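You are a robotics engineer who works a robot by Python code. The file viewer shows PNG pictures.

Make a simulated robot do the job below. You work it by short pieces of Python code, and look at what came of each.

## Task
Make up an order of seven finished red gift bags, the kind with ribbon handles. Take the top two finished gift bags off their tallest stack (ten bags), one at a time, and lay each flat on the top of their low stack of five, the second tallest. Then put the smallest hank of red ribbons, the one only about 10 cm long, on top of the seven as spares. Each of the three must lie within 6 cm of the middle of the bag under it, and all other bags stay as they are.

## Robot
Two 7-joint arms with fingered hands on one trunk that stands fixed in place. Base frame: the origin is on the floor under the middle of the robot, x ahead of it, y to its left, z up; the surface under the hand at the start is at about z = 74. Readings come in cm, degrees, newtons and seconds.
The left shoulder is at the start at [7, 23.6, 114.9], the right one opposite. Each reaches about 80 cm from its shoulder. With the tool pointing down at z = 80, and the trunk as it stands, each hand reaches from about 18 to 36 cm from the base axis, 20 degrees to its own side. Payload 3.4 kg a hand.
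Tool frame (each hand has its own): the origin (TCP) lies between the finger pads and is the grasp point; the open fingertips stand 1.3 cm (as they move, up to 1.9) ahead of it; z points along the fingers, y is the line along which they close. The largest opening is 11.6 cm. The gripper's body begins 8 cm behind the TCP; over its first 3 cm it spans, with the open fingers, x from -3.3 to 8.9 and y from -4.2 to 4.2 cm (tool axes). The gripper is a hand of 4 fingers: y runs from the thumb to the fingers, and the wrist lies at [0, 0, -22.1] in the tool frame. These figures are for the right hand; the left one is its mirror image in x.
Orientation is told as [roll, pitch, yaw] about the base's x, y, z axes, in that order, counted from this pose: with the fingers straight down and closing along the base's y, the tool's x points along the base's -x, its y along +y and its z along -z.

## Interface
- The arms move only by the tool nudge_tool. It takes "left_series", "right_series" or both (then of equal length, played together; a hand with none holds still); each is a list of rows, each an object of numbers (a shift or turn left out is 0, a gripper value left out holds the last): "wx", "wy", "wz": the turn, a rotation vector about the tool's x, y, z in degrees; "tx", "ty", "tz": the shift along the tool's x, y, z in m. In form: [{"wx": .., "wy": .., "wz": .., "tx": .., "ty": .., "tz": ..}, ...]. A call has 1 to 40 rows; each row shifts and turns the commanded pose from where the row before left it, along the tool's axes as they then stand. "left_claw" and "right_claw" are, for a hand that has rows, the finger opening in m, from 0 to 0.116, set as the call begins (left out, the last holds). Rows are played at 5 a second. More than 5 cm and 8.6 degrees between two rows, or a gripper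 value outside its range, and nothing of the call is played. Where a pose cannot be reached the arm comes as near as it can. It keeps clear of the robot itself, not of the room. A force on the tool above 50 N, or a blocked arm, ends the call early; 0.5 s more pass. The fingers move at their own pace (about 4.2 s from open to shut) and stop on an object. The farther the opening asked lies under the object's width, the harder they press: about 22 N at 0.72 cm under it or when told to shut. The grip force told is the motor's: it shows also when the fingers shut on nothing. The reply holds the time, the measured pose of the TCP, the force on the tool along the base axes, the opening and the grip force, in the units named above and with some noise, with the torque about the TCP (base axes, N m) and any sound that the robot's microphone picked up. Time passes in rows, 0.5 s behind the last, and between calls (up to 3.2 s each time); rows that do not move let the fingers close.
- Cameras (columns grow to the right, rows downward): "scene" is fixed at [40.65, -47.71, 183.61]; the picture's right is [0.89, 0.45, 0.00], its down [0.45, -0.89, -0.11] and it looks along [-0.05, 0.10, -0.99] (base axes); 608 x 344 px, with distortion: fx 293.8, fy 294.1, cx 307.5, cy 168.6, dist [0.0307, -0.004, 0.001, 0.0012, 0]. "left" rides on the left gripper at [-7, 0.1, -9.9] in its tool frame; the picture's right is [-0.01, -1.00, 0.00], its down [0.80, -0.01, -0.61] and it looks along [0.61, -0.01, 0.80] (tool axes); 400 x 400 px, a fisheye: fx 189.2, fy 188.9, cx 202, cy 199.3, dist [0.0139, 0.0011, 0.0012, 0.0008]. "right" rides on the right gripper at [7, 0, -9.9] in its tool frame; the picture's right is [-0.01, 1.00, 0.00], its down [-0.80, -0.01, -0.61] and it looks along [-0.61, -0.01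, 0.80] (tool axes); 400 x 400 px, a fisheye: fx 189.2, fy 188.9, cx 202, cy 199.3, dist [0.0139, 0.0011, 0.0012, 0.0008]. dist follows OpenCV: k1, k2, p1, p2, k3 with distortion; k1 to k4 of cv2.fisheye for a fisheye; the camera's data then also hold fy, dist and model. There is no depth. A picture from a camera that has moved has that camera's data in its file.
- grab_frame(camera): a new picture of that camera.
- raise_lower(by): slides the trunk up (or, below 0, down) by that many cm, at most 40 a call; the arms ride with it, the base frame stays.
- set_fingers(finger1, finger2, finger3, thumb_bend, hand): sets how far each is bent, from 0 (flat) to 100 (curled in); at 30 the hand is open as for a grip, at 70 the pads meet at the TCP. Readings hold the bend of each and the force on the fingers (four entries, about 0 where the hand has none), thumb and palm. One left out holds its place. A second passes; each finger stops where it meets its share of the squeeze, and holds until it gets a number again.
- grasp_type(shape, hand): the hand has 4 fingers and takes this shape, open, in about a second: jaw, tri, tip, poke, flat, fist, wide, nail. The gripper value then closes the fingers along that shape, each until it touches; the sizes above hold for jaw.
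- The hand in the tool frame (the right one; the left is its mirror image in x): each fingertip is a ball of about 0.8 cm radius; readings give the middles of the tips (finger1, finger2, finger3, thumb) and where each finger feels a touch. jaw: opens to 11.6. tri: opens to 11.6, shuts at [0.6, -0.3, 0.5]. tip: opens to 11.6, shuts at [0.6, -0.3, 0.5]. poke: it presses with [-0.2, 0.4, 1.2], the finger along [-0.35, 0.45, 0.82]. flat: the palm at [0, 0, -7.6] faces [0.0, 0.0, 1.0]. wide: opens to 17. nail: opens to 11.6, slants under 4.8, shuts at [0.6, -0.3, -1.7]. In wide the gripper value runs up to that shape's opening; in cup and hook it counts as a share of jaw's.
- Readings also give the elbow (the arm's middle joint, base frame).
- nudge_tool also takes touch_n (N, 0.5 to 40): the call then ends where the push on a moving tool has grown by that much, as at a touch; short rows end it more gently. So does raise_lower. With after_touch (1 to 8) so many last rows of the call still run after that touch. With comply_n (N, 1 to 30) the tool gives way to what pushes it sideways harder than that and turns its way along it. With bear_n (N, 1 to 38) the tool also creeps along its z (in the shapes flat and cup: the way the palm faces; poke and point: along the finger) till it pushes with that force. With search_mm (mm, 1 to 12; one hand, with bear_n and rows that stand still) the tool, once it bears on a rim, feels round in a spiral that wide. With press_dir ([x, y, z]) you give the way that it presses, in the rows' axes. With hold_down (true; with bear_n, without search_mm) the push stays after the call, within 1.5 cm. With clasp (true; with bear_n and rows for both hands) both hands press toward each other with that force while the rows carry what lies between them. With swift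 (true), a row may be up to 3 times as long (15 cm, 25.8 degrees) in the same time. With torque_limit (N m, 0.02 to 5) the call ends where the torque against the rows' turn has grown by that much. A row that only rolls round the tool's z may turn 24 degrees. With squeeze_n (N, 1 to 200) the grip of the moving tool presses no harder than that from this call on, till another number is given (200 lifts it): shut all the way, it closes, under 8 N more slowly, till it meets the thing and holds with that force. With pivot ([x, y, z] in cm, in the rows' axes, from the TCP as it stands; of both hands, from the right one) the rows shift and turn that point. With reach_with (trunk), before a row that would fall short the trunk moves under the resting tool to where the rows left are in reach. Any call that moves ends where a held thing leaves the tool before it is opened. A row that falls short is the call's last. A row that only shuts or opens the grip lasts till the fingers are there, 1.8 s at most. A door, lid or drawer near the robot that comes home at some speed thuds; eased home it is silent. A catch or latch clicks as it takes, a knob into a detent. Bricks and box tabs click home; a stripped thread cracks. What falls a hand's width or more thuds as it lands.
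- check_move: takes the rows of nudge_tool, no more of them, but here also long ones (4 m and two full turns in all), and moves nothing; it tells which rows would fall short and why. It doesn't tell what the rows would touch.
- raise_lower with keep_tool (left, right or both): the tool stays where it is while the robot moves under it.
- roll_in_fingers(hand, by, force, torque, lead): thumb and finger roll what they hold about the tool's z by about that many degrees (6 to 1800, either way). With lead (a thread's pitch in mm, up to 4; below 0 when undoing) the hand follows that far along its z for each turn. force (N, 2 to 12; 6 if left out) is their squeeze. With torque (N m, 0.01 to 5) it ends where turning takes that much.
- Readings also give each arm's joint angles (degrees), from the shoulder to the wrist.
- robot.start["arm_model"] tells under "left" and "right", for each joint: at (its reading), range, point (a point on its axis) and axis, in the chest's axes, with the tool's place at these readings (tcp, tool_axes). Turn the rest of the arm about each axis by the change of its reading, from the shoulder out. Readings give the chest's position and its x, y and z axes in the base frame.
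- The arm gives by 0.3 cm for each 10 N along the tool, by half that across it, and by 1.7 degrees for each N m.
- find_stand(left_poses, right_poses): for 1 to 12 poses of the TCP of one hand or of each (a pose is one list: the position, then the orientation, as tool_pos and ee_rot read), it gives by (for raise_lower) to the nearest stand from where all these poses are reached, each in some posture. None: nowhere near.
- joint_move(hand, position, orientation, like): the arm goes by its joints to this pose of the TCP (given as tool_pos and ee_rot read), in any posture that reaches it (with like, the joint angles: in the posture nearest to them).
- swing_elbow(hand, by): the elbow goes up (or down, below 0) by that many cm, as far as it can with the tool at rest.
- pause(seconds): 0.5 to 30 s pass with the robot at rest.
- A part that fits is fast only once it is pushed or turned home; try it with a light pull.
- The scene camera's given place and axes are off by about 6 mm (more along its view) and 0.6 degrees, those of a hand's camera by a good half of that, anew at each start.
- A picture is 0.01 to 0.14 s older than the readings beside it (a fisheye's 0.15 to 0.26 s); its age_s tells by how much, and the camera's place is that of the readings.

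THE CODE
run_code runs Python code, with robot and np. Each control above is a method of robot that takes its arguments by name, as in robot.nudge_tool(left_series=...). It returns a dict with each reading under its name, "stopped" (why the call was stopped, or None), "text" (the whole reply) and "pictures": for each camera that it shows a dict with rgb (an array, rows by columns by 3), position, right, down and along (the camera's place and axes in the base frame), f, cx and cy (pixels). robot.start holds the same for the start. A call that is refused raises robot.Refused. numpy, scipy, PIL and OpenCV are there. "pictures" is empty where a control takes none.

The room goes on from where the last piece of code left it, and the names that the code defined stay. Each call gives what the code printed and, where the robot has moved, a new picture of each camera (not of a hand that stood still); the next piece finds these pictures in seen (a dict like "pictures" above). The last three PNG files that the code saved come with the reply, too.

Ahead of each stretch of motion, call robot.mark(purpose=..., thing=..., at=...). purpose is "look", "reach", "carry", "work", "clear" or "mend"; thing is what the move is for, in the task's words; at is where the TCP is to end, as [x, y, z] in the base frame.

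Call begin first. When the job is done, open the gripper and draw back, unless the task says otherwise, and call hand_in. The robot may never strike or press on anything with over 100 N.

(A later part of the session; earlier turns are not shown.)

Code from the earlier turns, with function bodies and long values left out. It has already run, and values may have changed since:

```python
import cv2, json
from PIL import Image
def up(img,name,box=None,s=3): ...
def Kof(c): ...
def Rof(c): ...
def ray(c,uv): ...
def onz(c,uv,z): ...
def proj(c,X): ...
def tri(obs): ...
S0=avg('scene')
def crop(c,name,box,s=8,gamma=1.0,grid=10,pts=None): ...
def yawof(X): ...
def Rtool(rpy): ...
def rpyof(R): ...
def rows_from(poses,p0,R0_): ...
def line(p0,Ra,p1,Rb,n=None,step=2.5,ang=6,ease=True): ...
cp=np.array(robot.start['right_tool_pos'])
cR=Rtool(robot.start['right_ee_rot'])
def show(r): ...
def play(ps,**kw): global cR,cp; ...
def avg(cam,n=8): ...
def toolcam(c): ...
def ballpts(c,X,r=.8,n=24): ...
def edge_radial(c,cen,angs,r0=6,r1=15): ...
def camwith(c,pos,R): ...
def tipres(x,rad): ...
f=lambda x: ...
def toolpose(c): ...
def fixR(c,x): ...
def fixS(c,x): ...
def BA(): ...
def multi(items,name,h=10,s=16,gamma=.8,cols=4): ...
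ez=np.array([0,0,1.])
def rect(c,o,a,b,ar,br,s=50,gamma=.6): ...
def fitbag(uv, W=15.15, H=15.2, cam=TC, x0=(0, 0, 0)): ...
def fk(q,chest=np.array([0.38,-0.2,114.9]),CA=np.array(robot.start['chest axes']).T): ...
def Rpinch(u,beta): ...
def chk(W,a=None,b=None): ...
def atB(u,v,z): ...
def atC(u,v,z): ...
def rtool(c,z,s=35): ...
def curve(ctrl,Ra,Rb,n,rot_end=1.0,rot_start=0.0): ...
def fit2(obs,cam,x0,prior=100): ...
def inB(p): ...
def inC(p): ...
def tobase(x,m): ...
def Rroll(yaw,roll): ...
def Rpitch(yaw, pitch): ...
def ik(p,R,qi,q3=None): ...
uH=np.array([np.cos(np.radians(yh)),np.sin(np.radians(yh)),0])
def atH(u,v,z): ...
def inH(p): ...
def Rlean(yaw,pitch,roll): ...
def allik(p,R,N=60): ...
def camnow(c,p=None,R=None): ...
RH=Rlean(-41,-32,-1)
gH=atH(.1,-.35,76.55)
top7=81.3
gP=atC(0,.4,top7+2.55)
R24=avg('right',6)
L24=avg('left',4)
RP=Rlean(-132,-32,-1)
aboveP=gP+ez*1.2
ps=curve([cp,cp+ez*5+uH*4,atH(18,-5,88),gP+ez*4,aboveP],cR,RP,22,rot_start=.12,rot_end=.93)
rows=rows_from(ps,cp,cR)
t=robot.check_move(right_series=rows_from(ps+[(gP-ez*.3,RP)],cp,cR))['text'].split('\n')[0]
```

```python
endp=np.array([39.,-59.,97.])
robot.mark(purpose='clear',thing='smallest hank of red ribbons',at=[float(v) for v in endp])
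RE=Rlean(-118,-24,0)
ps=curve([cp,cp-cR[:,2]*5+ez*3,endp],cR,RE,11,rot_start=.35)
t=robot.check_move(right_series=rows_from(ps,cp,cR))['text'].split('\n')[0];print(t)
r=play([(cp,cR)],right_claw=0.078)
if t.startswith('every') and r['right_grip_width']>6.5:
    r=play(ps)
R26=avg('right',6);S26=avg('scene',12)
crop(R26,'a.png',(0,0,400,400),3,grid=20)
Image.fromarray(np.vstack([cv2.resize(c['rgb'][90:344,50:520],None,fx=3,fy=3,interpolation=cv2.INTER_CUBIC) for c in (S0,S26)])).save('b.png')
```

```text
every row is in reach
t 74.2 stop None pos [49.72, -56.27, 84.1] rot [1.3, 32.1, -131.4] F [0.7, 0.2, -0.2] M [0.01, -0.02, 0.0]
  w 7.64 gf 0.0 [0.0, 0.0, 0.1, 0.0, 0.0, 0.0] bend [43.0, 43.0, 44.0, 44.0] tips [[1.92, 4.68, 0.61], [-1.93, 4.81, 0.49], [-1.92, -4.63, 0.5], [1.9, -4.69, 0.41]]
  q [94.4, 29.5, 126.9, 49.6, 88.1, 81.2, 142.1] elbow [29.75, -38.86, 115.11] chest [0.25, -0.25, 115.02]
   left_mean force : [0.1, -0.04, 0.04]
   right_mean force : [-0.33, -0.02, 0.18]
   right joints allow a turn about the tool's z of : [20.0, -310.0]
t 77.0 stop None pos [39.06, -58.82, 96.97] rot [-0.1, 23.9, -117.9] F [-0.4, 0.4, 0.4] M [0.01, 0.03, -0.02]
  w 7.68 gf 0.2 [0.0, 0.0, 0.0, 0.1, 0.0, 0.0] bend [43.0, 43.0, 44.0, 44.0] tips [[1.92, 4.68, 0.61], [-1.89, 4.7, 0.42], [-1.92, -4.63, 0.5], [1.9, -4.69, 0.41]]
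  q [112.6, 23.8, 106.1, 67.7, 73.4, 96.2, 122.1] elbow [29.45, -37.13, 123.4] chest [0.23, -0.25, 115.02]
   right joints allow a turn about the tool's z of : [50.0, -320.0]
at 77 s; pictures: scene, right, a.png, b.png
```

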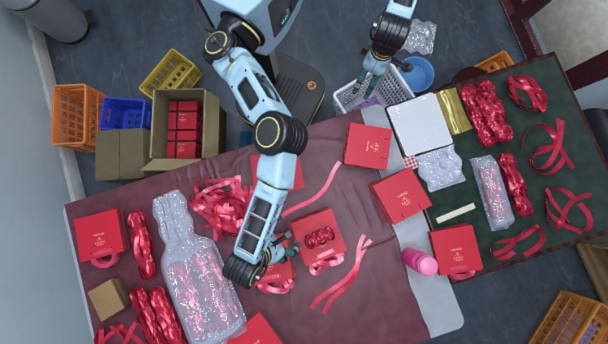

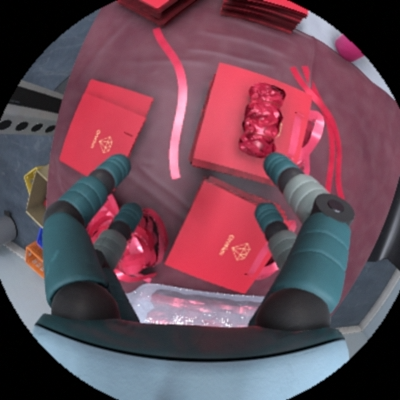

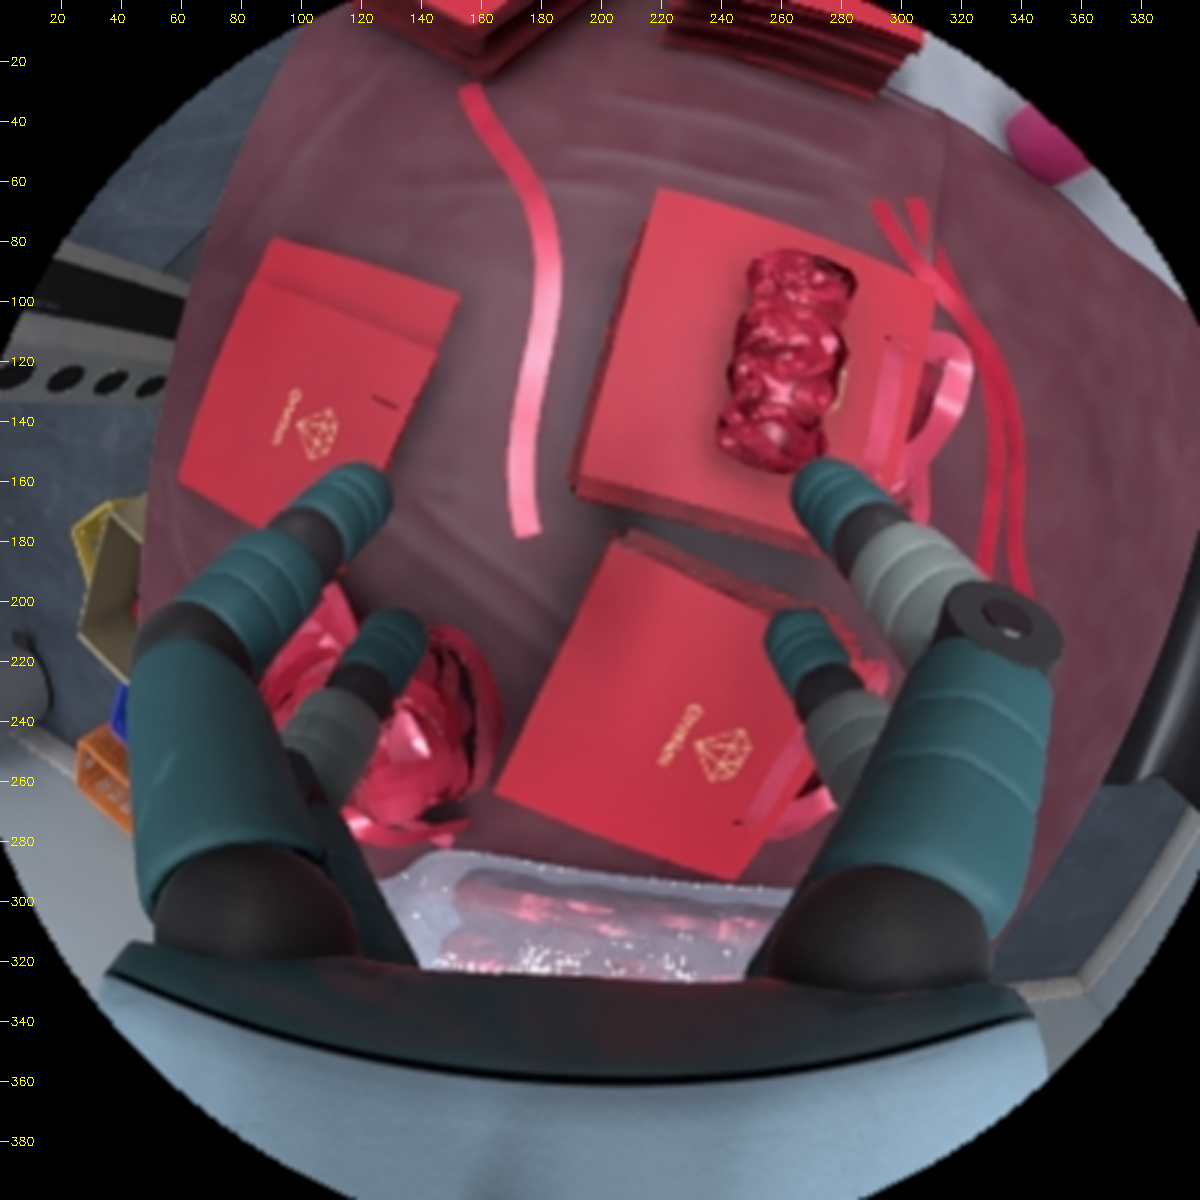

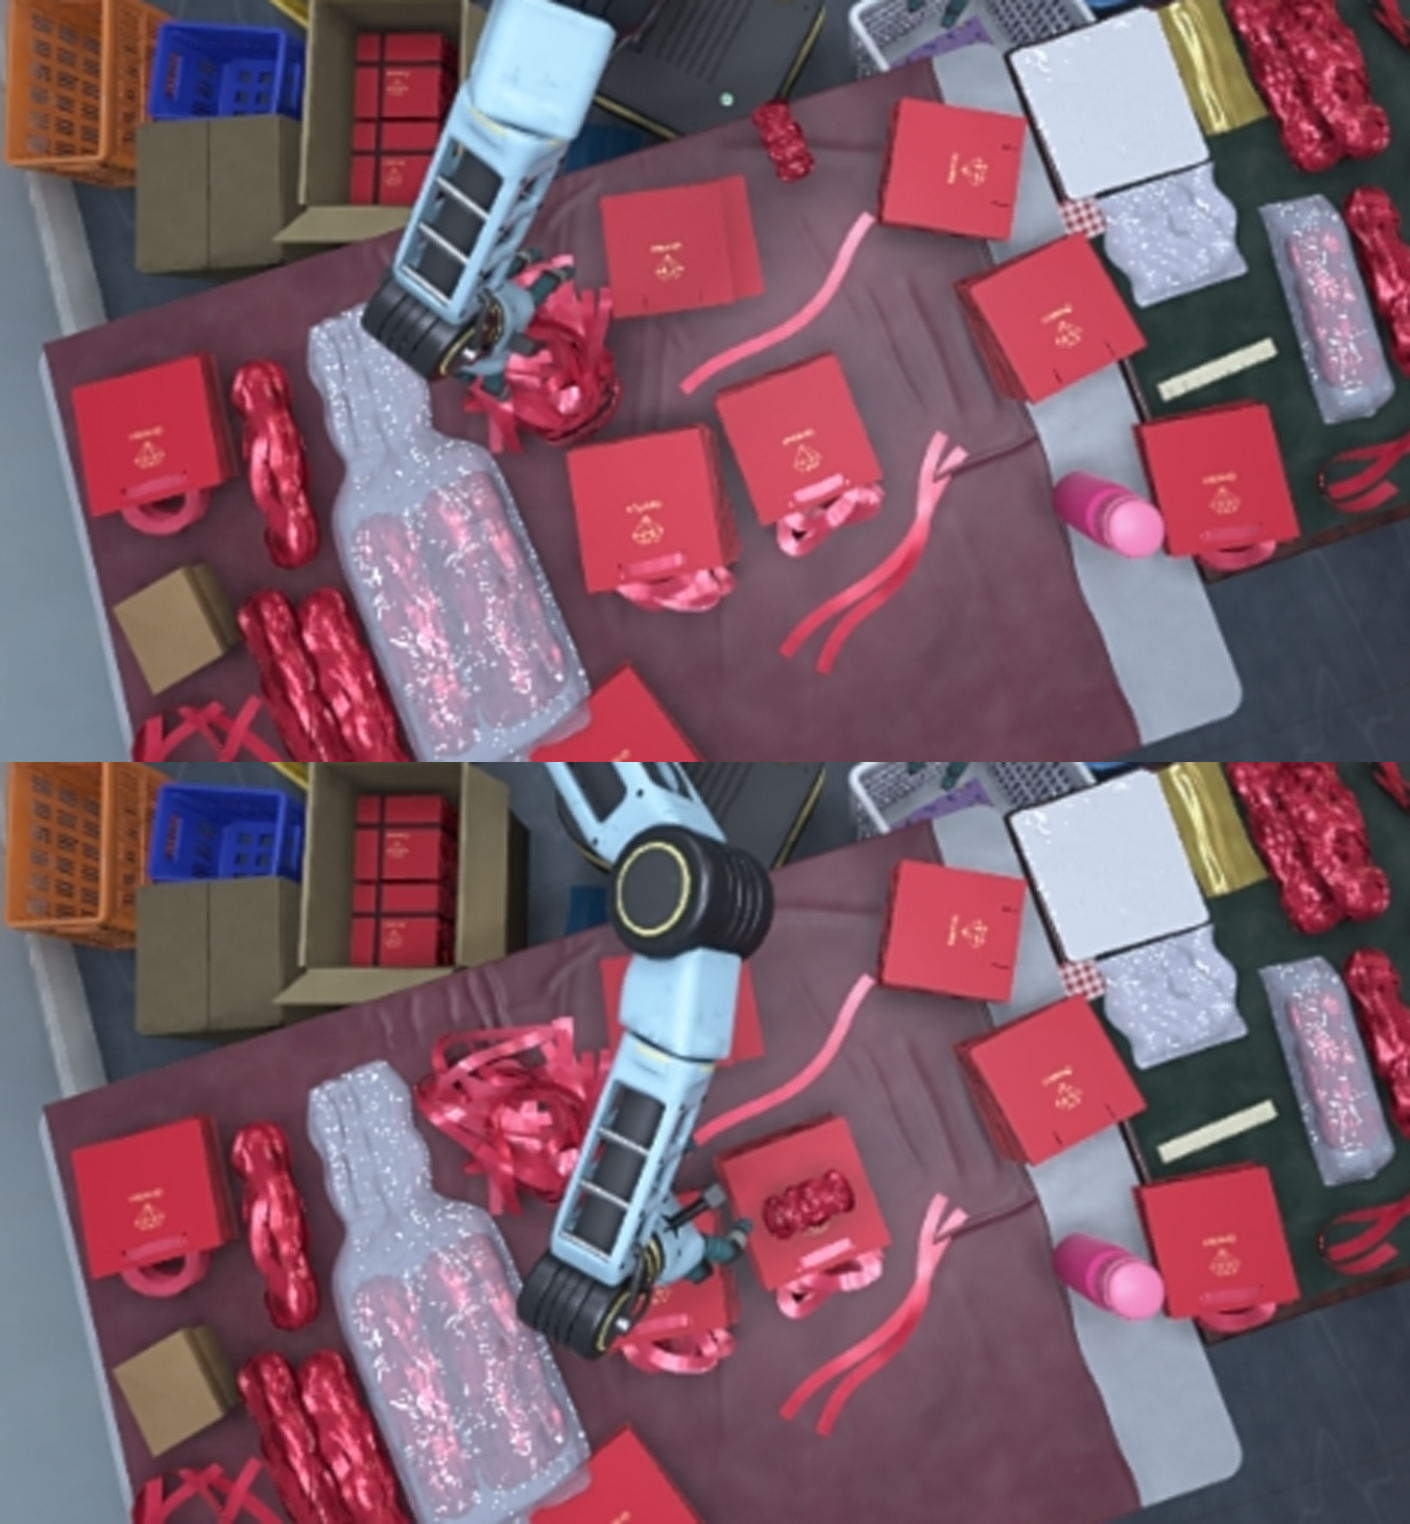

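Request:
hand_in()

```text
Handed in.
```

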